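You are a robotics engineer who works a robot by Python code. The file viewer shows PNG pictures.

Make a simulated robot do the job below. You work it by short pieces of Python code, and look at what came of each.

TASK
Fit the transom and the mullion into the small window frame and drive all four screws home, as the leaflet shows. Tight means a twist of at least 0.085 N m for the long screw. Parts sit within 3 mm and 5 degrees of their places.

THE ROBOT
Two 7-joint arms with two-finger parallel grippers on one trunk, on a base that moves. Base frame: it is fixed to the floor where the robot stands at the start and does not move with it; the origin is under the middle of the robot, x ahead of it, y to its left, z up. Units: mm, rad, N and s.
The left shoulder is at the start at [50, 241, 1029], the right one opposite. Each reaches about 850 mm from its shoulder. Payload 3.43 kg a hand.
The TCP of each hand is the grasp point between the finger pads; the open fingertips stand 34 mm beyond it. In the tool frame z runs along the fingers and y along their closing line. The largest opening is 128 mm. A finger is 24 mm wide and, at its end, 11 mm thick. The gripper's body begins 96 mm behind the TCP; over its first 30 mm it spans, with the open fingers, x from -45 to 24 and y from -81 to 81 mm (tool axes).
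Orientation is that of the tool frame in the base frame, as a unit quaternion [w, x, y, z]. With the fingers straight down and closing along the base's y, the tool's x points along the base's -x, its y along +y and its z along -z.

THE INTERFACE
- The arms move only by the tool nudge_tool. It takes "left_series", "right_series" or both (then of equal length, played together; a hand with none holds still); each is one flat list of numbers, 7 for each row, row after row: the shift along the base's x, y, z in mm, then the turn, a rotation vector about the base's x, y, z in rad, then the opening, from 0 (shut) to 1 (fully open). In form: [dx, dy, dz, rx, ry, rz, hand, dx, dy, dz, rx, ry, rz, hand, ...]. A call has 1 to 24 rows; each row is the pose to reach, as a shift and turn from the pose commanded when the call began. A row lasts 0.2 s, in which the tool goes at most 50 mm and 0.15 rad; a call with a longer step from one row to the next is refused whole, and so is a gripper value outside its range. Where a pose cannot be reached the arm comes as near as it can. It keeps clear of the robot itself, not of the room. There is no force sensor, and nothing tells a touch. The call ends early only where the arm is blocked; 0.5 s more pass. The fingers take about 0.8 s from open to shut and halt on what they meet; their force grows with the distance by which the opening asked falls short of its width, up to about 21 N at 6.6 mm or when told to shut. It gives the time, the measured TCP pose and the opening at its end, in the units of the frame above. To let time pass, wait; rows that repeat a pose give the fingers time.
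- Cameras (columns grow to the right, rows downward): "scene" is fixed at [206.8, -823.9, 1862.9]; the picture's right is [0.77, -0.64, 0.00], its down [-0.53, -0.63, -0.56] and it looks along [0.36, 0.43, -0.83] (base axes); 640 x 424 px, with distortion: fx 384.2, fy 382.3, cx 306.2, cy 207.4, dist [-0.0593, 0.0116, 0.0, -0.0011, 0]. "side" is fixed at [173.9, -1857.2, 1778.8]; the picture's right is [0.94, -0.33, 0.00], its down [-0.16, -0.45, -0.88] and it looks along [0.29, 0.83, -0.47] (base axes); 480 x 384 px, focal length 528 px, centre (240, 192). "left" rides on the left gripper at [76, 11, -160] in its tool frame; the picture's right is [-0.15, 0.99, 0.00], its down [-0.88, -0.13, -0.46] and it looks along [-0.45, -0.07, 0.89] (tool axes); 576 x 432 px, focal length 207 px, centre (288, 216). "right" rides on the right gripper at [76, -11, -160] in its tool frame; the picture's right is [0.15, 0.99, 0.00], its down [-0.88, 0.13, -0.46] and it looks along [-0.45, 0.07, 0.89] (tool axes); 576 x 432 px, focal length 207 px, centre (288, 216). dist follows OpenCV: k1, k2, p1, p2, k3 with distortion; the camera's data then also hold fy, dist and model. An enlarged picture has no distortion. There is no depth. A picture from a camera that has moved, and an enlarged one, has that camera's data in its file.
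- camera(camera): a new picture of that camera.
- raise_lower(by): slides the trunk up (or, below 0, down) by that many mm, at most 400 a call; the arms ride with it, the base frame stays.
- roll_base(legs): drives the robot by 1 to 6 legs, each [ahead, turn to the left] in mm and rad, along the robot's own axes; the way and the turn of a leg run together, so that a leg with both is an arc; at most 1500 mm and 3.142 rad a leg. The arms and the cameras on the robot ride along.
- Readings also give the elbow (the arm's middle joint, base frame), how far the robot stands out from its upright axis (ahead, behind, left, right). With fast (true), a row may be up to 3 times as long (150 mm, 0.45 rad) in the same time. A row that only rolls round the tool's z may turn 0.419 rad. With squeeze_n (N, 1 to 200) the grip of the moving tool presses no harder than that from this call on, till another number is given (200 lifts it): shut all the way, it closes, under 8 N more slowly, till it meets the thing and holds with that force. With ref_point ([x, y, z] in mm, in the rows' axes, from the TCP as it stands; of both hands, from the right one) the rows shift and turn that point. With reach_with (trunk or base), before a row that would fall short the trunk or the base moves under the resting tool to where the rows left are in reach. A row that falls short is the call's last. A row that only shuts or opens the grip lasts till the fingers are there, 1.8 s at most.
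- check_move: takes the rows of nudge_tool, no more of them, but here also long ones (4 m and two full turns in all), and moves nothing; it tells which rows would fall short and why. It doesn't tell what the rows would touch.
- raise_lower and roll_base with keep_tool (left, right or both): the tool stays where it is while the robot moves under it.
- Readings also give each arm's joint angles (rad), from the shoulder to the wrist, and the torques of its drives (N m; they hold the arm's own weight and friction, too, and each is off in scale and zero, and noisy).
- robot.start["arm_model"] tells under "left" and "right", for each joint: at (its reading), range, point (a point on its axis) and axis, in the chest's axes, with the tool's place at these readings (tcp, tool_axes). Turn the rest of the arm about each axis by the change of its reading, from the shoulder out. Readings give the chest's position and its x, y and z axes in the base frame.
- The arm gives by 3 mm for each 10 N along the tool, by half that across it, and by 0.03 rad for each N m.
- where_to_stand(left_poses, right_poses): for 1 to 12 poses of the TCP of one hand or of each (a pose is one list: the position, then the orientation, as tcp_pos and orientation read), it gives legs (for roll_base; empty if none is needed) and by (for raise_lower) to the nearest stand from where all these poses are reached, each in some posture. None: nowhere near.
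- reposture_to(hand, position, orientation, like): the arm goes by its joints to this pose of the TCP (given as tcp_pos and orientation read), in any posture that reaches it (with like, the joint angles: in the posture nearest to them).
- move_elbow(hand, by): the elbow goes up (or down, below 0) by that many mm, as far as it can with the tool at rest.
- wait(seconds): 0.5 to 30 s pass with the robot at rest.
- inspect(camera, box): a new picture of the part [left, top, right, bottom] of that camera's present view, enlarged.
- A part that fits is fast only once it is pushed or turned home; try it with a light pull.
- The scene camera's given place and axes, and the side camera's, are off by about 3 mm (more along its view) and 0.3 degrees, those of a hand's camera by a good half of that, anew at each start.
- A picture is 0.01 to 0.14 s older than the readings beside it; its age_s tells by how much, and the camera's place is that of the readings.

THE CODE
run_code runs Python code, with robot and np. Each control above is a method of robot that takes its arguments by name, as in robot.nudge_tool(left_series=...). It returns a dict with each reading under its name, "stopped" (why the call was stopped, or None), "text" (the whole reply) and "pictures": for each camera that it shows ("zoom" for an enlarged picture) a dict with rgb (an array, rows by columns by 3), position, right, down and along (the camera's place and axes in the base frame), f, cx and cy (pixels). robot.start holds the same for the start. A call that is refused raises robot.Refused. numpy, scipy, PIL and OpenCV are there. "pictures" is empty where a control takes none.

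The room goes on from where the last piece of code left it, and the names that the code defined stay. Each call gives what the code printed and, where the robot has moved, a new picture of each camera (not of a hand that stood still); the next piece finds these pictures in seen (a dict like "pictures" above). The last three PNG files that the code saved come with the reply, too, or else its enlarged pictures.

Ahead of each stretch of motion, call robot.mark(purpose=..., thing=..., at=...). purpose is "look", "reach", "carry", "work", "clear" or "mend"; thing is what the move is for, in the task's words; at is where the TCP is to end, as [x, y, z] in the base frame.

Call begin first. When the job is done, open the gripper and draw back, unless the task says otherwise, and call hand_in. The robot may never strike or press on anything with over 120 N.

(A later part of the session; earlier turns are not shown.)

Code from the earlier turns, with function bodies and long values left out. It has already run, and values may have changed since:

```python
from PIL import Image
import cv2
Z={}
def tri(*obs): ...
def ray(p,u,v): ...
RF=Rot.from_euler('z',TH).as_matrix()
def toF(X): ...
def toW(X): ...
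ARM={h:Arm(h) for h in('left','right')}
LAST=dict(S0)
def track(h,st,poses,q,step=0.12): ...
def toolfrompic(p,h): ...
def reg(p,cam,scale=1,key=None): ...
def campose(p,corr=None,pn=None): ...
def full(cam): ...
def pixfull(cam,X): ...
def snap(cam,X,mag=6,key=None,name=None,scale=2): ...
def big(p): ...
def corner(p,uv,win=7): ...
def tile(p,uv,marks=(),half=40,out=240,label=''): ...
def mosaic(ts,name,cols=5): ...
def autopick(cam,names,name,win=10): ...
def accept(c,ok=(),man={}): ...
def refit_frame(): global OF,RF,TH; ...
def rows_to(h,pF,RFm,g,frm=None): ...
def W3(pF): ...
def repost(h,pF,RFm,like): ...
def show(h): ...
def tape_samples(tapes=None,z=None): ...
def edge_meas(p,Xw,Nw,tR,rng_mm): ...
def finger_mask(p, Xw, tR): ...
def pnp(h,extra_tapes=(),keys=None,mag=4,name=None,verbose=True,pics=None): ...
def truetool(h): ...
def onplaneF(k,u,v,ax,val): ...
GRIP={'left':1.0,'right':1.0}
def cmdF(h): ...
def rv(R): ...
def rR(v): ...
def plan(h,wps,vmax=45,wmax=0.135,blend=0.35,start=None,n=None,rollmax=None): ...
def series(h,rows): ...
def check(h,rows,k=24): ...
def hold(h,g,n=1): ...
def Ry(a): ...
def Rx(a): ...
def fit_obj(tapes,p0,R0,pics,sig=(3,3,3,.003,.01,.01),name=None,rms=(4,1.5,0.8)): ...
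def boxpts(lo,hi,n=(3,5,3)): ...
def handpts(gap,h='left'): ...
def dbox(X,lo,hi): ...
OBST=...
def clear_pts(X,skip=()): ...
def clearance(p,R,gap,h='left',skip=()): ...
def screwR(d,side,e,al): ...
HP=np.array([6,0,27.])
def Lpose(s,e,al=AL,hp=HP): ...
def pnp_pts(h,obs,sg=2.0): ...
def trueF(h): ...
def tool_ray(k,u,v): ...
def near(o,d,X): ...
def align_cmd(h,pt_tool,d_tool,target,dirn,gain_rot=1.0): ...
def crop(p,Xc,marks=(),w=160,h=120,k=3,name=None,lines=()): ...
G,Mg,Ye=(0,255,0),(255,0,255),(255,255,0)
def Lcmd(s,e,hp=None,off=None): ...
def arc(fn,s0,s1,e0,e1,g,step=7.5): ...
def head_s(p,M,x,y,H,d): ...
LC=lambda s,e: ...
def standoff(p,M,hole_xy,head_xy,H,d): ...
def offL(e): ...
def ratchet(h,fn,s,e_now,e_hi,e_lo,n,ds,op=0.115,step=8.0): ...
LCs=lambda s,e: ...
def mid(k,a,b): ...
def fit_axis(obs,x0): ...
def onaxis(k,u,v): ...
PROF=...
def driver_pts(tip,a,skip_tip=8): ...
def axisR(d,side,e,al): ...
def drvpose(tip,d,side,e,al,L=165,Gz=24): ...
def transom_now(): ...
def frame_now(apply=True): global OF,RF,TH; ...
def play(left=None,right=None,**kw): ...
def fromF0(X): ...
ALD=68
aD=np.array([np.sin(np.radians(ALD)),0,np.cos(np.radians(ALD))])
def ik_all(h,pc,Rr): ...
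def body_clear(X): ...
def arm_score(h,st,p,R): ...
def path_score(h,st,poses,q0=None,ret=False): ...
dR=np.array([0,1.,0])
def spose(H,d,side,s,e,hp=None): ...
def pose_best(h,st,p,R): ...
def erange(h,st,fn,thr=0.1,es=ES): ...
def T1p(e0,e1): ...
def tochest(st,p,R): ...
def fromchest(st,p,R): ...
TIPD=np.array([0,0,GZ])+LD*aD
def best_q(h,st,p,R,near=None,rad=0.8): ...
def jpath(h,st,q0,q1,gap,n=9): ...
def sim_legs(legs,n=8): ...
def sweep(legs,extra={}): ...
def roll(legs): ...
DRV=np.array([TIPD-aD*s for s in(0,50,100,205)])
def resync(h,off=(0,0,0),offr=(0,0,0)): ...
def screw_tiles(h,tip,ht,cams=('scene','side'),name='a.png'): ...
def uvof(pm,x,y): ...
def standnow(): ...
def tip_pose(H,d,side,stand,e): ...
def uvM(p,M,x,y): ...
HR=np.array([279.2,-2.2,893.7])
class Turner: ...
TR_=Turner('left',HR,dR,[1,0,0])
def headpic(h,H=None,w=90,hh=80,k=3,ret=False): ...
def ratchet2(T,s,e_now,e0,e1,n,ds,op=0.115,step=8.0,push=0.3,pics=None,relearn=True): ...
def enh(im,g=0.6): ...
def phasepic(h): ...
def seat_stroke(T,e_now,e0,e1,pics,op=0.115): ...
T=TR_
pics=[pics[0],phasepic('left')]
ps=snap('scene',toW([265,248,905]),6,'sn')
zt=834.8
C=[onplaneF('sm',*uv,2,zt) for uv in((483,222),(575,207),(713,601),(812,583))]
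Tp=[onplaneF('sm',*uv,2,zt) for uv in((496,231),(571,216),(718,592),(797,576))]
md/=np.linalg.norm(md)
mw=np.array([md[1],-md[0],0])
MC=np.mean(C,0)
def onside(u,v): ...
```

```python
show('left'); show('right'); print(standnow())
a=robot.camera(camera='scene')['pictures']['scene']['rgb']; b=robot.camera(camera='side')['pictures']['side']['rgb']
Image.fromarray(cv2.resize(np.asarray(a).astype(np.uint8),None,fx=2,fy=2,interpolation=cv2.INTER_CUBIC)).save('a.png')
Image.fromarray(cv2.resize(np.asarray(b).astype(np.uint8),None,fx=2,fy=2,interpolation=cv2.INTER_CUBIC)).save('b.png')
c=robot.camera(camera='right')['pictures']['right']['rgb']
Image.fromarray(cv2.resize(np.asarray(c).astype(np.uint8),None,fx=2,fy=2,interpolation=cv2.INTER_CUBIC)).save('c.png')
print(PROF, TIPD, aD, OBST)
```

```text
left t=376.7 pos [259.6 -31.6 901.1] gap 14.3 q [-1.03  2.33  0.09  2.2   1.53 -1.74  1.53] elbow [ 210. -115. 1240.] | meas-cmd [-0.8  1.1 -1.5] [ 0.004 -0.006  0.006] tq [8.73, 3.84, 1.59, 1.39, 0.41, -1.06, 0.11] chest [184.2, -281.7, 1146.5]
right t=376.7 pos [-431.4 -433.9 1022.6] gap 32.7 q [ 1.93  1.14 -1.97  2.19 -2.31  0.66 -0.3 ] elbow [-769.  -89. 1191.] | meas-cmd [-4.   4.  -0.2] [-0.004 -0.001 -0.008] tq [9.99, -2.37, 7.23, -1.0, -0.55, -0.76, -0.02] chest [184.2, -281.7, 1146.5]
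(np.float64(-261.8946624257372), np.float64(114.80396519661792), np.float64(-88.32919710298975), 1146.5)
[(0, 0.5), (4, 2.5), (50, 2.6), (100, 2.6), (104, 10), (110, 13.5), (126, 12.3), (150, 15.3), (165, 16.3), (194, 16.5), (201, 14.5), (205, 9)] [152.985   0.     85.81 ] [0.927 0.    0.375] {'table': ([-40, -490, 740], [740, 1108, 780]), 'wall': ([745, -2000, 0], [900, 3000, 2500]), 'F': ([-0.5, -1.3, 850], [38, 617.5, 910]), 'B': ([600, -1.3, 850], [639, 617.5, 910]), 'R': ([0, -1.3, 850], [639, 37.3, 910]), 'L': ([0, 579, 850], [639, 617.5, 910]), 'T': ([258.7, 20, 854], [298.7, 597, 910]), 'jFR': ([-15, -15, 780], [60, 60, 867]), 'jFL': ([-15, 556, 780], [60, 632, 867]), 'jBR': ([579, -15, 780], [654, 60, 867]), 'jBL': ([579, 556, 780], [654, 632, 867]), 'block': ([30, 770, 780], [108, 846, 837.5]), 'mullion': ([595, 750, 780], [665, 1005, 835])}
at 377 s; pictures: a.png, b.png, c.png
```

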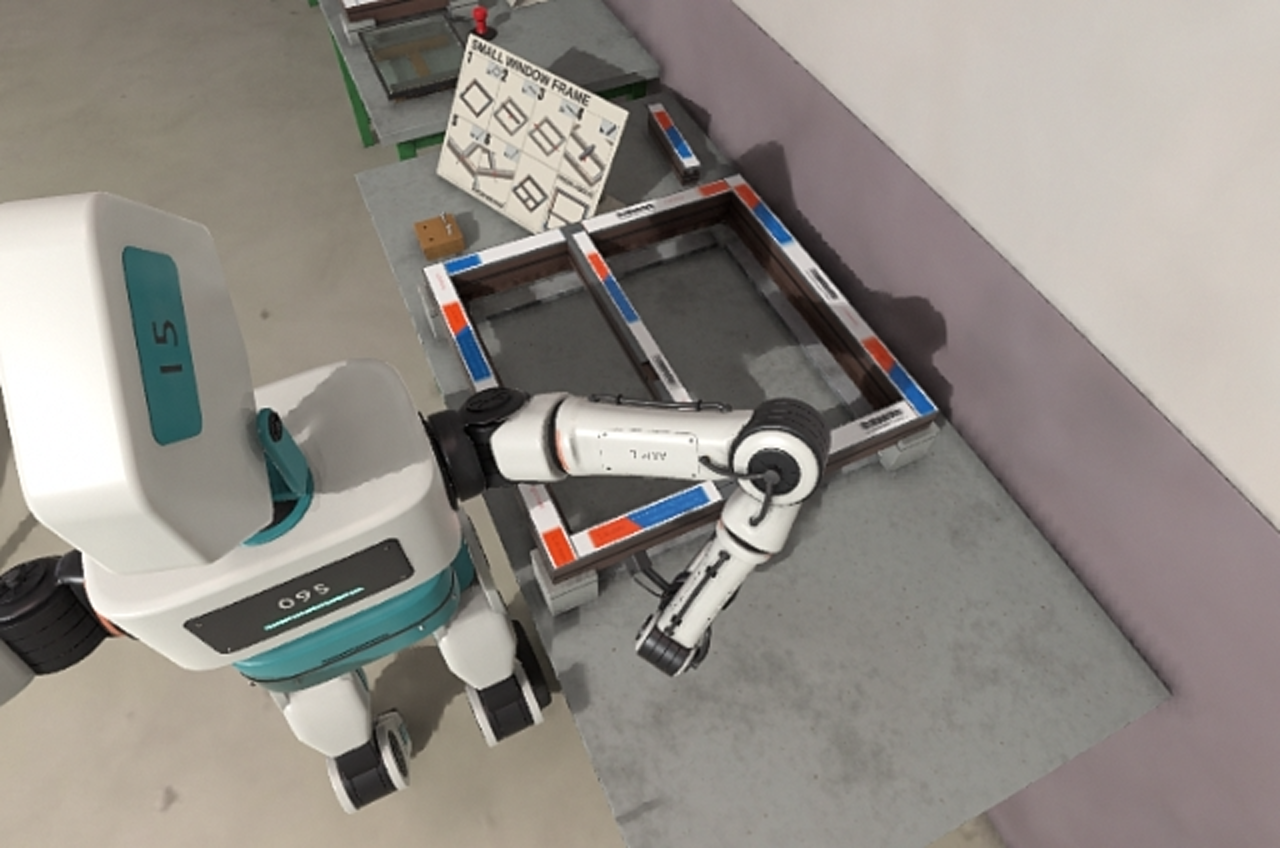

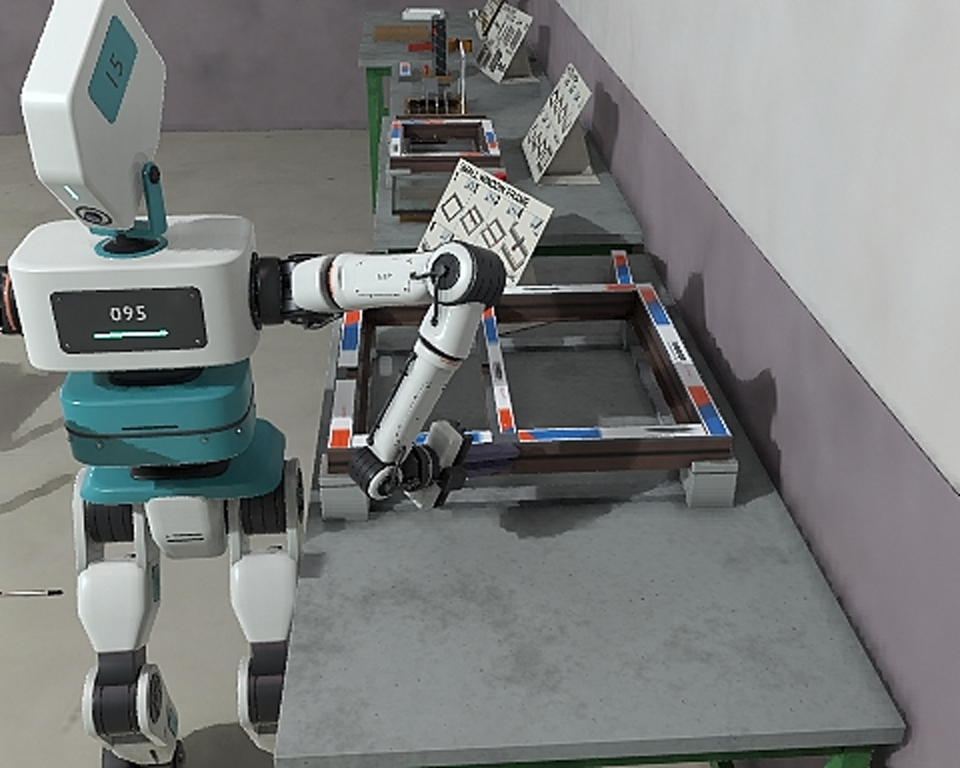

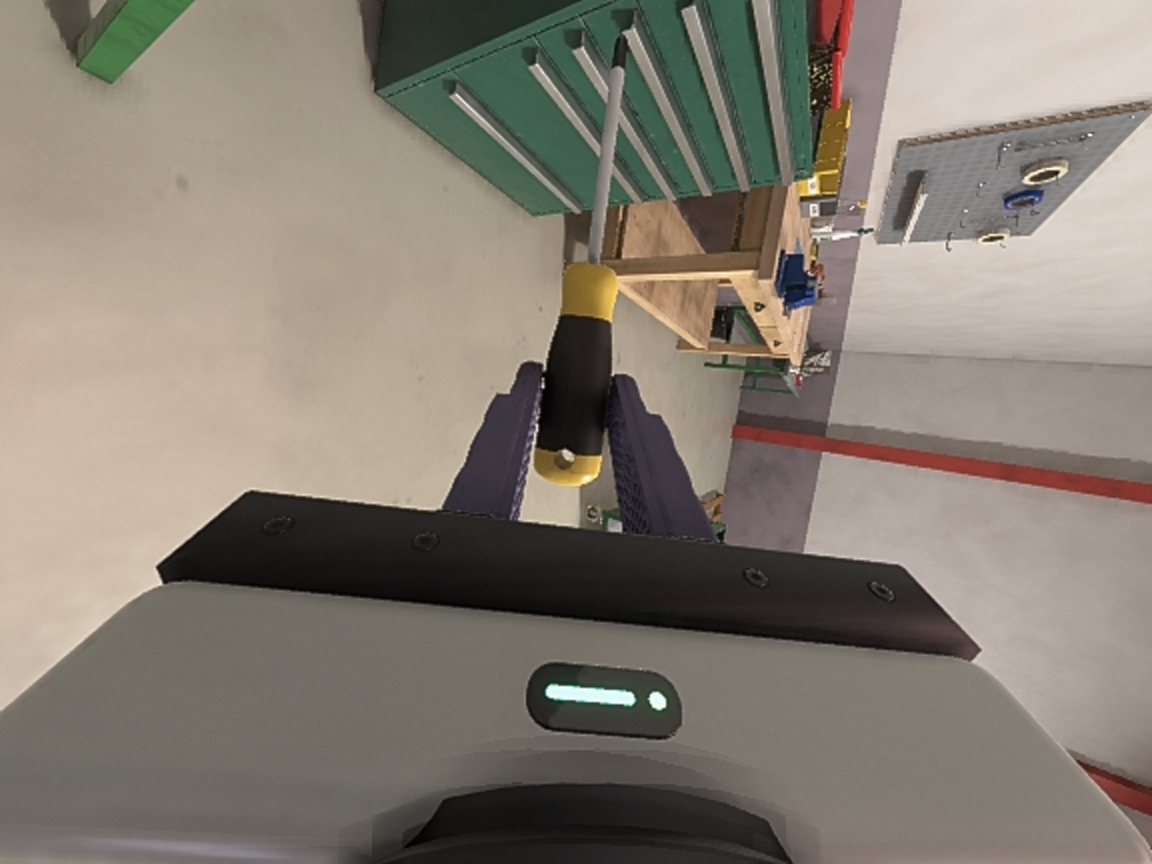

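```python
st=standnow()
p0,R0=cmdF('left')
pc,Rc_=spose(HR,dR,[1,0,0],77,70,HP); pc=pc+[0,0,65]
wps=[(p0-dR*30,R0,0.16),(pc,Rc_,0.16)]
rowsL=plan('left',wps)
tr=track('left',st,[(r[0],r[1]) for r in rowsL],np.array(LAST['left_joint angles']))
for r,(q,e) in zip(rowsL,tr): print(r[0].round(0),q.round(2),round(e,4),clearance(r[0],r[1],20,'left'))
check('left',rowsL)
print(ARM['left'].rg, ARM['right'].rg)
for hd in (-10,0,4,10):
    s2=(st[0],st[1],hd,st[3])
    print(hd,[ (e,round(pose_best('right',s2,*drvpose(HR-dR*3,dR,[1,0,0],e,ALD)),2)) for e in range(-10,141,20)])
print(cmdF('right'), tochest(st,*cmdF('right')))
```

```text
[260. -43. 903.] [-1.03  2.33  0.1   2.17  1.54 -1.74  1.5 ] 0.0 ((12.7, 'R'), (36.7, 'R'))
[261. -64. 906.] [-1.01  2.34  0.13  2.12  1.56 -1.74  1.41] 0.0 ((33.7, 'R'), (57.8, 'R'))
[263. -70. 918.] [-0.84  2.27  0.09  2.14  1.56 -1.74  1.24] 0.0 ((39.6, 'R'), (63.7, 'R'))
[265. -76. 930.] [-0.67  2.2   0.04  2.14  1.58 -1.74  1.06] 0.0 ((45.6, 'R'), (70.0, 'R'))
[267. -82. 941.] [-0.51  2.15 -0.02  2.12  1.62 -1.74  0.88] 0.0001 ((51.5, 'R'), (79.0, 'R'))
[269. -88. 953.] [-0.37  2.1  -0.07  2.07  1.67 -1.76  0.7 ] 0.0001 ((59.2, 'R'), (90.3, 'R'))
[271. -94. 965.] [-0.26  2.07 -0.1   2.    1.74 -1.78  0.53] 0.0001 ((68.8, 'R'), (103.1, 'R'))
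[272. -98. 973.] [-0.2   2.05 -0.12  1.95  1.79 -1.81  0.42] 0.0 ((76.7, 'R'), (112.9, 'R'))
[ 273. -100.  976.] [-0.18  2.04 -0.12  1.93  1.8  -1.82  0.39] 0.0 ((79.4, 'R'), (116.2, 'R'))
check left every row is in reach
[[-1.152  2.967]
 [-0.401  2.566]
 [-2.566  2.566]
 [ 0.035  2.513]
 [-2.862  2.862]
 [-2.007  2.007]
 [-3.002  3.002]] [[-1.152  2.967]
 [-0.401  2.566]
 [-2.566  2.566]
 [ 0.035  2.513]
 [-2.862  2.862]
 [-2.007  2.007]
 [-3.002  3.002]]
-10 [(-10, 0.12), (10, 0.6), (30, 0.57), (50, 0.7), (70, 0.83), (90, 0.62), (110, -9), (130, -9)]
0 [(-10, 0.12), (10, 0.5), (30, 0.43), (50, 0.54), (70, 0.82), (90, 0.69), (110, 0.32), (130, -9)]
4 [(-10, 0.12), (10, 0.46), (30, 0.38), (50, 0.49), (70, 0.75), (90, 0.69), (110, 0.37), (130, -9)]
10 [(-10, 0.12), (10, 0.41), (30, 0.32), (50, 0.42), (70, 0.66), (90, 0.67), (110, 0.39), (130, -9)]
(array([-427.382, -437.93 , 1022.763]), array([[ 0.916,  0.019,  0.4  ],
       [ 0.338, -0.573, -0.747],
       [ 0.215,  0.819, -0.532]])) (array([ 547.674, -181.533, -123.737]), array([[-0.311,  0.574,  0.758],
       [ 0.926,  0.002,  0.378],
       [ 0.215,  0.819, -0.532]]))
at 377 s; pictures: scene, side
```

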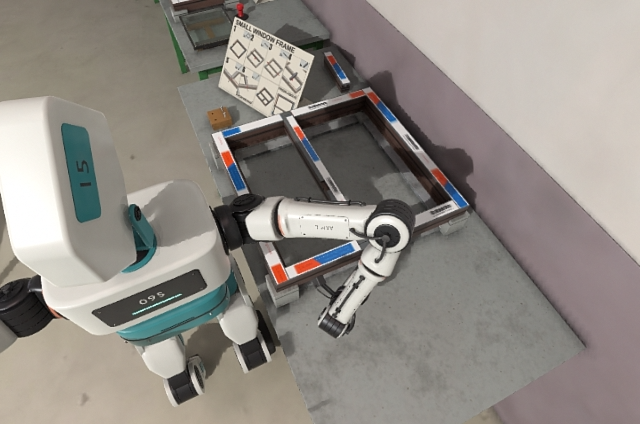

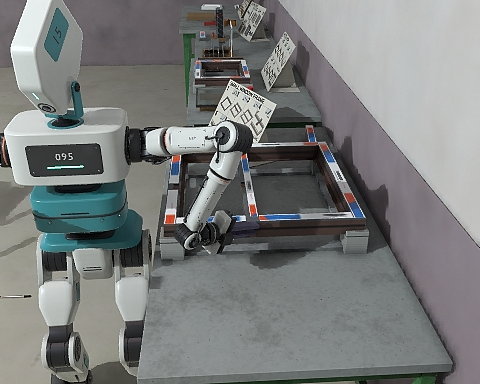

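```python
robot.mark(purpose='clear',thing='right side screw',at=W3(pc))
r=play(left=rowsL); show('left')
legs=[[0.0,float(np.radians(0.0-standnow()[2]))]]
sweep(legs,{'right':DRV})
```

```text
left t=378.8 pos [273.6 -98.  976.5] gap 20.4 q [-0.18  2.09 -0.16  1.93  1.83 -1.75  0.37] elbow [ 253.   33. 1292.] | meas-cmd [0.8 1.6 0.3] [-0.005  0.007 -0.002] tq [6.14, 9.75, 4.42, -2.05, 0.16, -0.85, 0.09] chest [184.6, -283.2, 1149.0]
end [-261.1  113.5   -0.  1149. ] {'left': (26.4, 'L'), 'left arm': (246.7, 'T'), 'right': (86.6, 'R'), 'right arm': (305.5, 'F'), 'right load': (100.0, 'R'), 'body_u': -58}
at 379 s; pictures: scene, left, side
```

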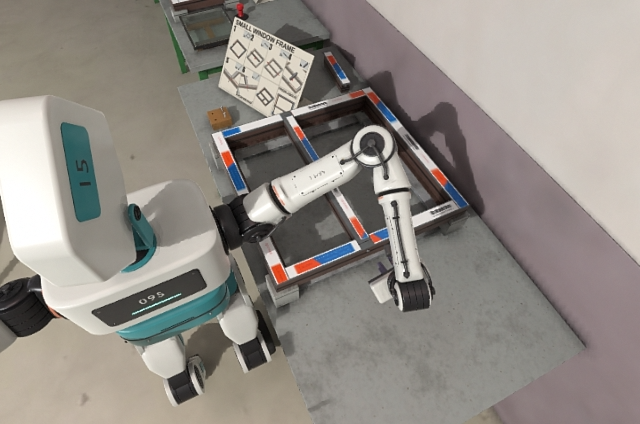

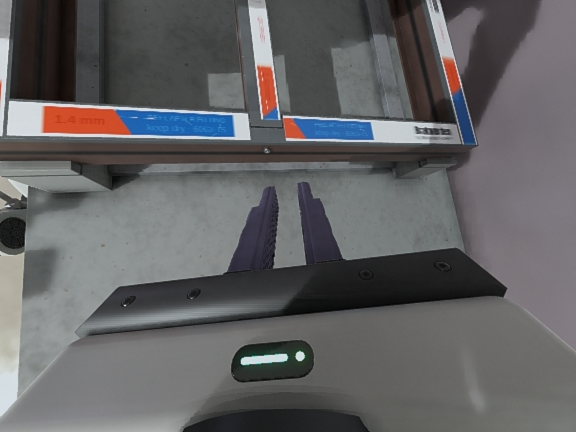

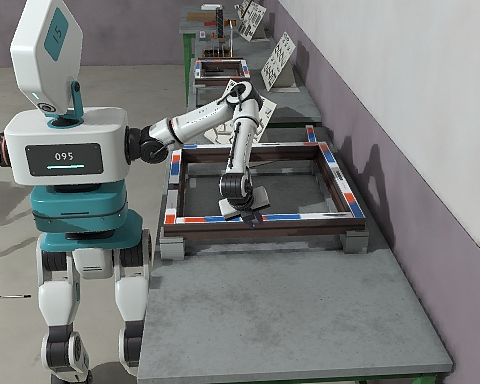

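```python
pnp('left',verbose=False)
p=snap('left',toW(HR-dR*4),6,'Rhead_ref_l'); im1=enh(crop(p,HR-dR*4,w=50,h=50,k=4)[0])
p=snap('side',toW(HR-dR*4),6,'Rhead_ref_side'); im2=enh(crop(p,HR-dR*4,w=50,h=50,k=4)[0])
p=snap('scene',toW(HR-dR*4),6,'Rhead_ref_sc'); im3=enh(crop(p,HR-dR*4,w=50,h=50,k=4)[0])
mosaic([im1,im2,im3],'a.png',3)
st=standnow(); pe,Re=fromchest((st[0],st[1],0,st[3]),*tochest(st,*cmdF('right')))
robot.mark(purpose='carry',thing='screwdriver to the right side screw',at=W3(pe))
r=roll(legs); show('left'); show('right')
```

```text
stand [-261.   113.7    1.1 1149. ] []
left t=383.0 pos [-42.4 646.7 976.1] gap 20.4 q [-0.19  2.09 -0.15  1.94  1.83 -1.76  0.38] elbow [-171.  628. 1296.] | meas-cmd [ 0.4  1.1 -0.1] [ 0.001 -0.001 -0.004] tq [5.85, 10.61, 4.58, -2.1, 0.09, -0.78, 0.14] chest [184.8, -283.0, 1149.0]
right t=383.0 pos [ 285.3  -61.9 1021.7] gap 32.7 q [ 1.92  1.14 -1.97  2.19 -2.32  0.66 -0.3 ] elbow [ -61. -395. 1188.] | meas-cmd [-3.5 -4.2 -1.1] [ 0.    -0.001 -0.007] tq [10.38, -2.2, 7.16, -1.08, -0.48, -0.81, -0.04] chest [184.8, -283.0, 1149.0]
at 383 s; pictures: scene, right, left, side, a.png
```

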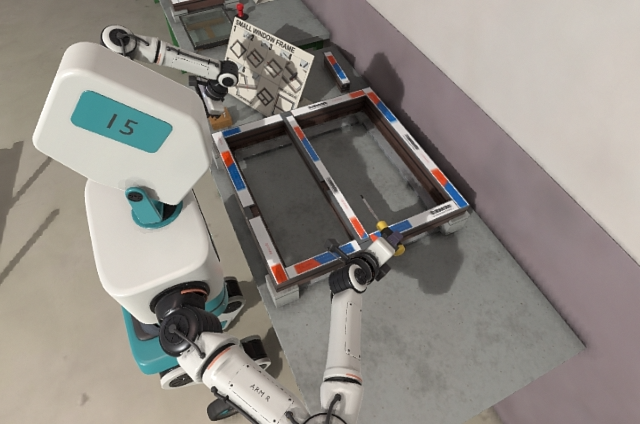

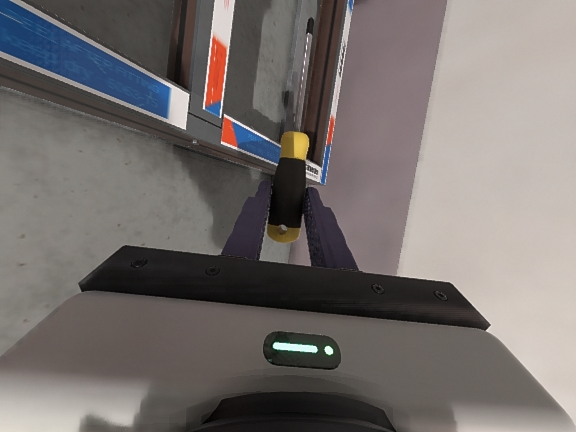

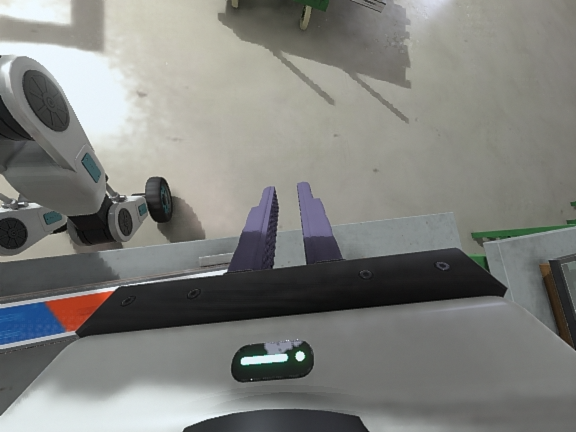

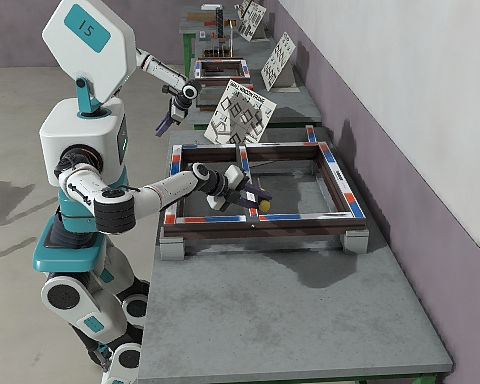

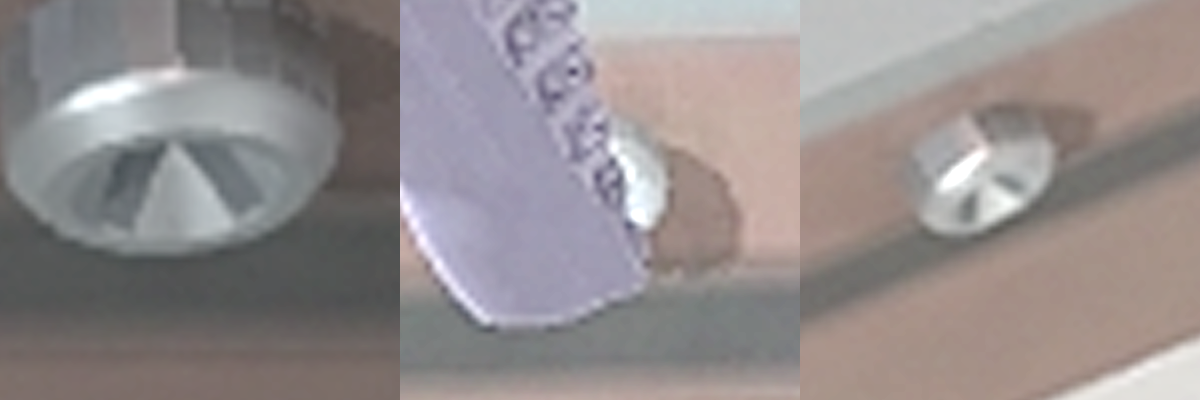

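```python
pnp('right')
t,R=trueF('right'); tip=t+R@TIPD; a=R@aD
pr=snap('right',toW(tip),6,'rtip1'); ps=snap('scene',toW(tip-a*20),6,'stip1')
ln=[(np.array([tip-a*s for s in (0,100)]),G)]
i1,M1=crop(pr,tip-a*8,marks=[(tip,Mg)],w=140,h=200,k=1.5,lines=ln); i2,M2=crop(ps,tip-a*8,marks=[(tip,Mg)],w=70,h=100,k=3,lines=ln)
mosaic([enh(i1),enh(i2)],'a.png',2)
Image.fromarray(big(pr)).save('b.png'); Image.fromarray(big(Z['rtip0'])).save('c.png')
print(tip,a,M1,M2)
```

```text
pnp right N 544 med 0.05 pn [-1.48  1.55 -2.48] [-0.001  0.001  0.001] sd [0.25 0.18 0.34] [0.002 0.001 0.001]
   true [ 286.28  -61.27 1021.6 ] true-meas [ 0.99  0.67 -0.1 ] [-0.001  0.002  0.   ] true-cmd [-2.55 -3.49 -1.16] [-0.     0.    -0.007]
[ 301.572  112.992 1008.761] [-0.017  1.    -0.   ] [[   1.5      0.    -629.923]
 [   0.       1.5   -119.2  ]] [[    3.        0.    -1625.626]
 [    0.        3.     -855.904]]
at 383 s; pictures: a.png, b.png, c.png
```

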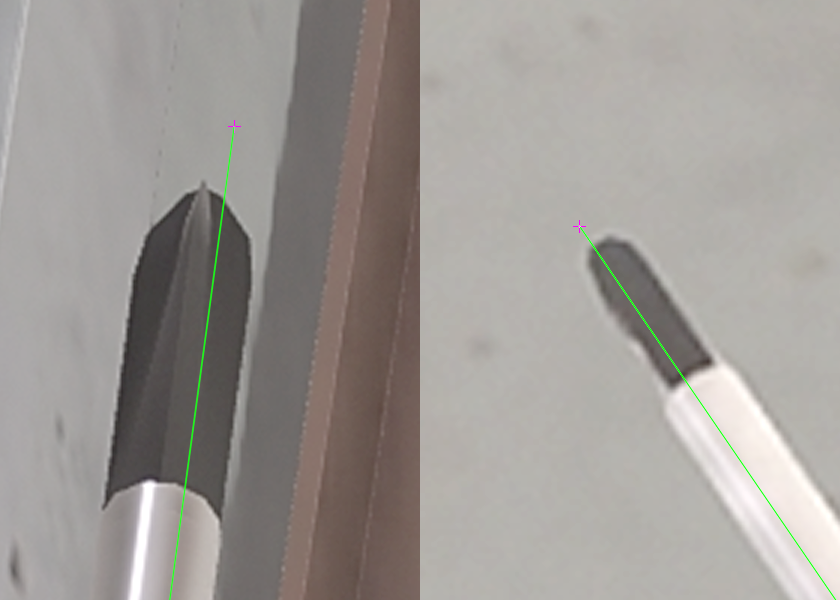

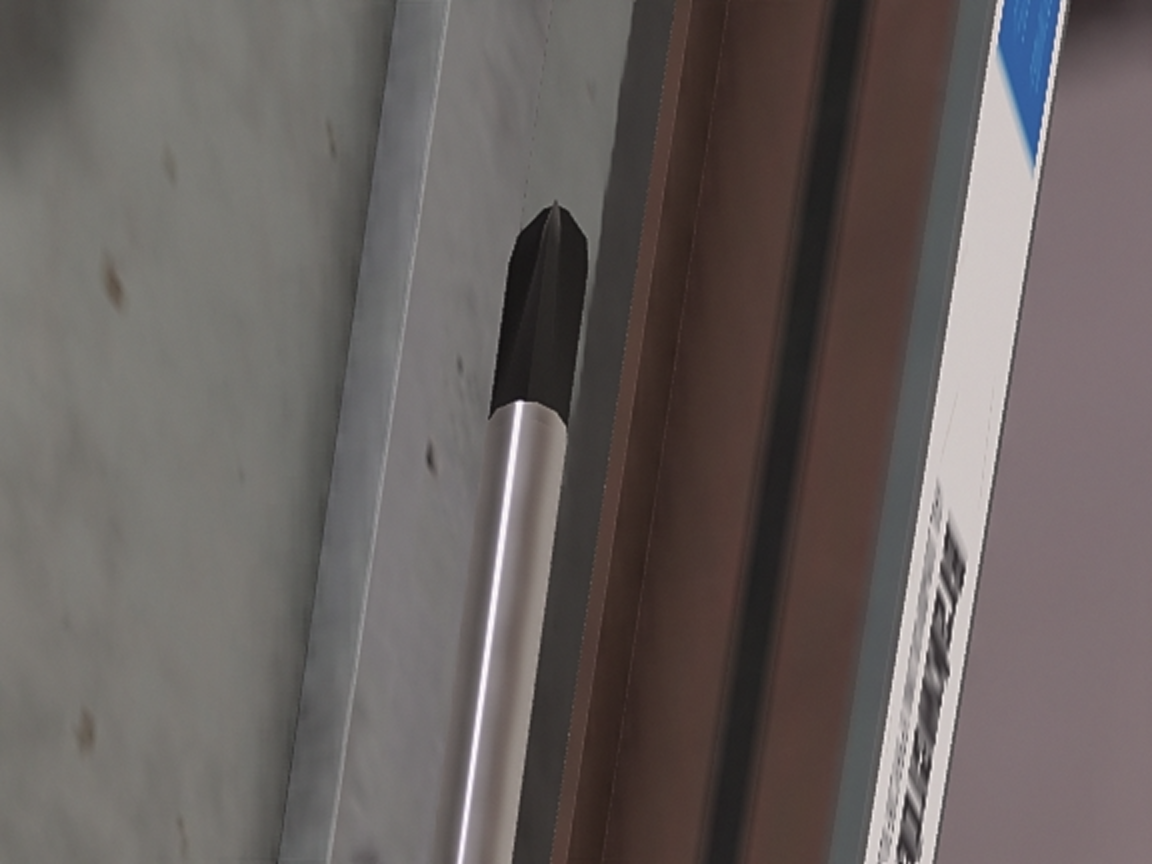

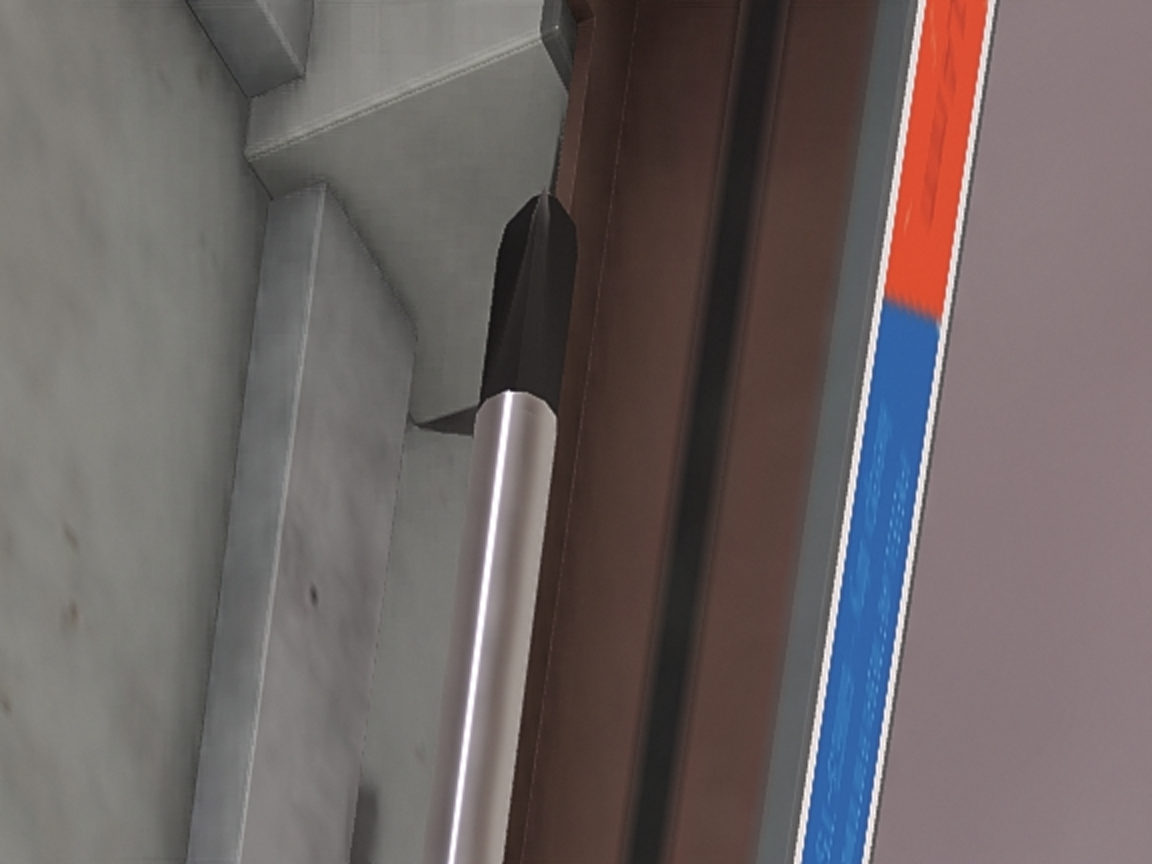

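```python
def inv(M,x,y): return ((x-M[0,2])/M[0,0],(y-M[1,2])/M[1,1])
print(tool_ray('rtip1',556,201),tool_ray('rtip0',545,190))
X1,e1=tri(('rtip1',555.5,207),('stip1',*inv(M2,183,240))); X2,e2=tri(('rtip1',529,423),('stip1',*inv(M2,270,377)))
print(toF(X1),e1,toF(X2),e2)
for X in (X1,X2): print(R.T@(toF(X)-t))
# shaft root
root=tip-a*100
pr2=snap('right',toW(root),6,'rroot1'); ps2=snap('scene',toW(root),6,'sroot1')
i1,M3=crop(pr2,root,marks=[(root,Mg)],w=200,h=200,k=1.5,lines=ln); i2,M4=crop(ps2,root,marks=[(root,Mg)],w=100,h=100,k=3,lines=ln)
mosaic([enh(i1),enh(i2)],'a.png',2)
# screw head pictures
p=snap('side',toW(HR-dR*4),6,'Rhead_ref_side'); im2=crop(p,HR-dR*4,w=30,h=30,k=8,marks=[(HR-dR*4.1,Mg)])[0]
p=snap('scene',toW(HR-dR*4),6,'Rhead_ref_sc'); im3=crop(p,HR-dR*4,w=30,h=30,k=8,marks=[(HR-dR*4.1,Mg)])[0]
p=snap('right',toW(HR-dR*4),6,'Rhead_ref_r'); im1=crop(p,HR-dR*4,w=60,h=60,k=4,marks=[(HR-dR*4.1,Mg)])[0]
mosaic([enh(im1),enh(im2),enh(im3)],'b.png',3)
```

```text
(array([  74.9  ,  -10.993, -158.48 ]), array([0.296, 0.039, 0.954])) (array([  74.9  ,  -10.993, -158.48 ]), array([0.298, 0.035, 0.954]))
[ 303.885  112.659 1006.1  ] [0.0, 0.0] [ 303.616   97.442 1006.6  ] [0.4, 0.4]
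[151.362  -0.855  88.839]
[137.525  -0.752  82.48 ]
at 383 s; pictures: a.png, b.png
```

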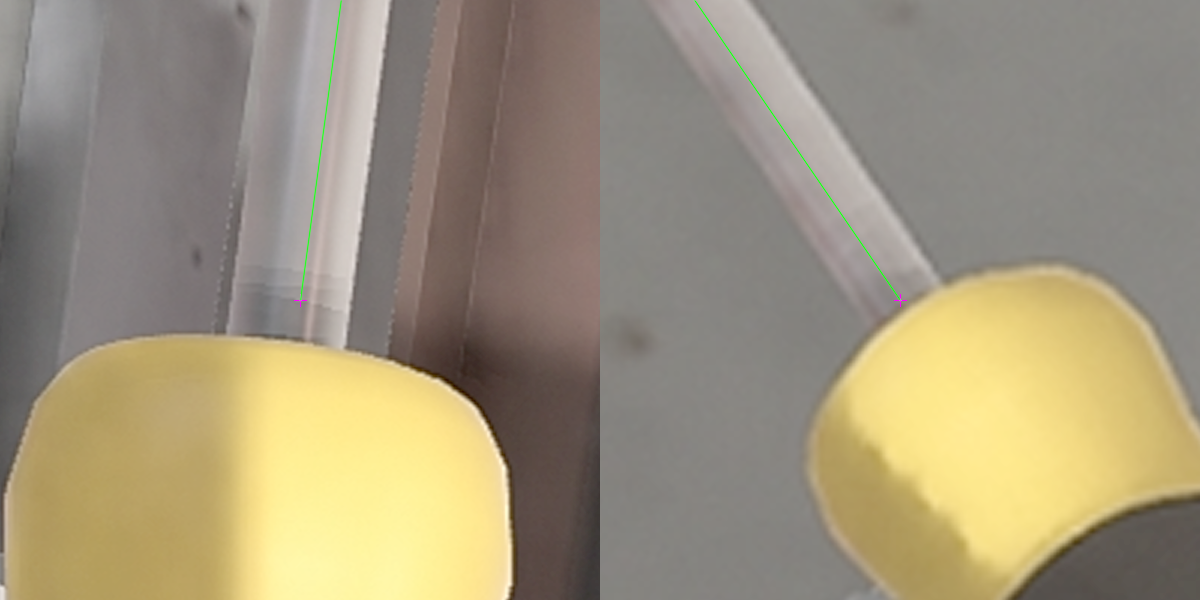

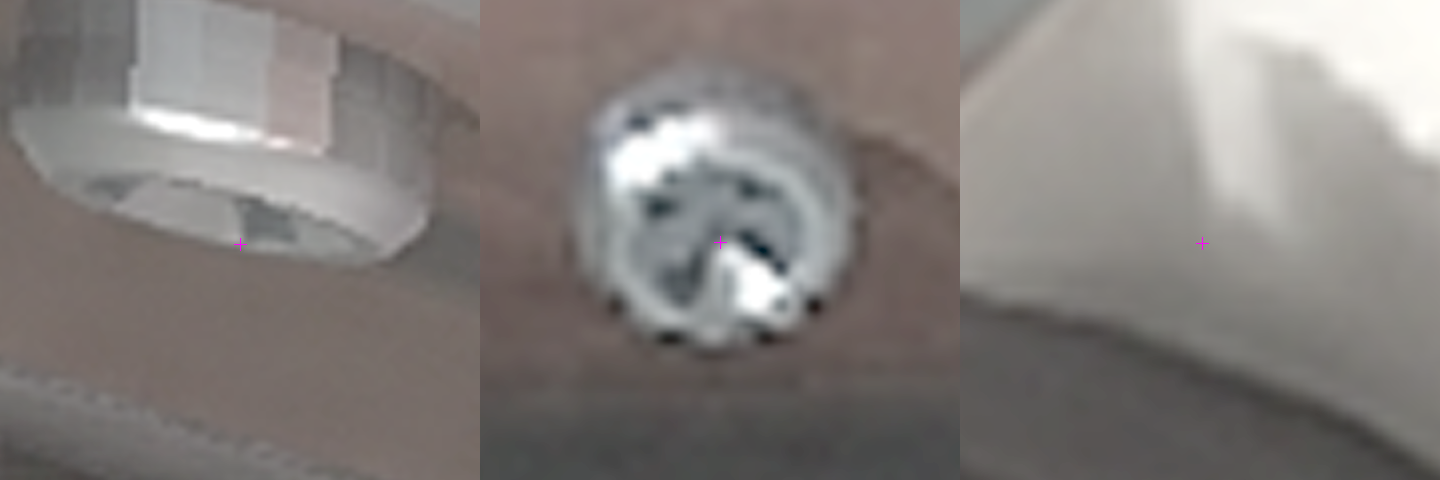

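```python
TIPD2=np.array([151.4,-0.85,88.8]); aD2=TIPD2-np.array([0,0,24.]); aD2/=np.linalg.norm(aD2); AL2=np.arctan2(aD2[0],aD2[2])
def dpose(tip,d,side,e):
    R=axisR(d,side,np.radians(e),AL2); R=R@rR(np.cross(aD2,[np.sin(AL2),0,np.cos(AL2)])); return np.asarray(tip,float)-R@TIPD2,R
def drv_clear(p,R,skip=()): return clear_pts(driver_pts(p+R@TIPD2,R@aD2,0),skip)
resync('right')
st=standnow(); E0=22
wps=[(*dpose([288,-45,975],dR,[1,0,0],32),0.0),(*dpose(HR-dR*40,dR,[1,0,0],E0),0.0),(*dpose(HR-dR*14,dR,[1,0,0],E0),0.0)]
rowsR=plan('right',wps,blend=0.45)
tr=track('right',st,[(r[0],r[1]) for r in rowsR],np.array(LAST['right_joint angles']))
for r,(q,e) in zip(rowsR,tr): print((r[0]+r[1]@TIPD2).round(0),q.round(2),round(e,4),clearance(r[0],r[1],33,'right'),drv_clear(r[0],r[1]))
rows2=arc(lambda s,e:dpose(HR-dR*s,dR,[1,0,0],e),2,2,E0,112,0.0,8)
tr2=track('right',st,[(r[0],r[1]) for r in rows2],tr[-1][0])
for r,(q,e) in zip(rows2,tr2): print(r[0].round(0),q.round(2),round(e,4),clearance(r[0],r[1],33,'right'))
check('right',rowsR+rows2); print(GRIP)
```

```text
[ 303.  101. 1004.] [ 1.92  1.18 -1.98  2.19 -2.32  0.64 -0.33] 0.0 ((85.4, 'R'), (109.0, 'R')) (82.4, 'R')
[299.  67. 997.] [ 1.93  1.29 -2.03  2.18 -2.27  0.56 -0.46] 0.0 ((103.4, 'R'), (126.7, 'R')) (84.7, 'T')
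[295.  23. 989.] [ 1.96  1.42 -2.09  2.15 -2.14  0.46 -0.68] 0.0 ((136.3, 'R'), (158.0, 'R')) (76.0, 'R')
[291. -19. 979.] [ 1.98  1.53 -2.13  2.1  -1.92  0.39 -1.  ] 0.0 ((168.8, 'table'), (184.4, 'table')) (70.1, 'R')
[286. -42. 955.] [ 1.92  1.59 -2.19  2.07 -1.93  0.25 -1.1 ] 0.0001 ((143.9, 'table'), (157.6, 'table')) (60.1, 'R')
[281. -43. 914.] [ 2.1   1.59 -2.54  2.04 -2.83  0.07 -0.31] 0.0372 ((102.8, 'table'), (113.2, 'table')) (41.7, 'R')
[ 259. -178.  903.] [ 0.07  1.38 -0.5   2.09 -2.83  0.24 -0.44] 0.0 ((82.9, 'table'), (94.1, 'table'))
[ 261. -178.  906.] [ 0.48  1.44 -0.84  2.08 -2.37  0.32 -0.74] 0.0 ((83.0, 'table'), (99.1, 'table'))
[ 262. -178.  908.] [ 0.65  1.41 -0.92  2.05 -2.01  0.48 -0.99] 0.0 ((83.8, 'table'), (104.4, 'table'))
[ 264. -178.  910.] [ 0.75  1.36 -0.91  1.99 -1.81  0.68 -1.1 ] 0.0 ((85.0, 'table'), (109.7, 'table'))
[ 267. -178.  912.] [ 0.83  1.29 -0.9   1.92 -1.7   0.88 -1.14] 0.0 ((86.7, 'table'), (115.2, 'table'))
[ 269. -178.  913.] [ 0.91  1.21 -0.9   1.82 -1.63  1.07 -1.15] 0.0 ((88.9, 'table'), (120.6, 'table'))
[ 272. -178.  915.] [ 0.99  1.12 -0.91  1.7  -1.58  1.25 -1.15] 0.0 ((91.5, 'table'), (125.9, 'table'))
[ 275. -178.  915.] [ 1.06  1.03 -0.93  1.57 -1.55  1.41 -1.16] 0.0 ((94.5, 'table'), (131.0, 'table'))
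[ 278. -178.  916.] [ 1.13  0.94 -0.95  1.42 -1.52  1.55 -1.16] 0.0 ((97.8, 'table'), (135.8, 'table'))
[ 280. -178.  916.] [ 1.2   0.85 -0.98  1.24 -1.5   1.68 -1.18] 0.0 ((98.3, 'table'), (136.5, 'table'))
[ 283. -178.  915.] [ 1.26  0.74 -1.02  1.04 -1.49  1.8  -1.21] 0.0 ((94.9, 'table'), (131.7, 'table'))
[ 286. -178.  915.] [ 1.33  0.62 -1.07  0.79 -1.5   1.91 -1.28] 0.0 ((91.9, 'table'), (126.7, 'table'))
[ 287. -178.  914.] [ 1.37  0.54 -1.09  0.62 -1.52  1.96 -1.34] 0.0 ((90.5, 'table'), (124.1, 'table'))
check right every row is in reach
{'left': 0.16000000000000003, 'right': 0.0}
at 383 s; pictures: scene, side
```

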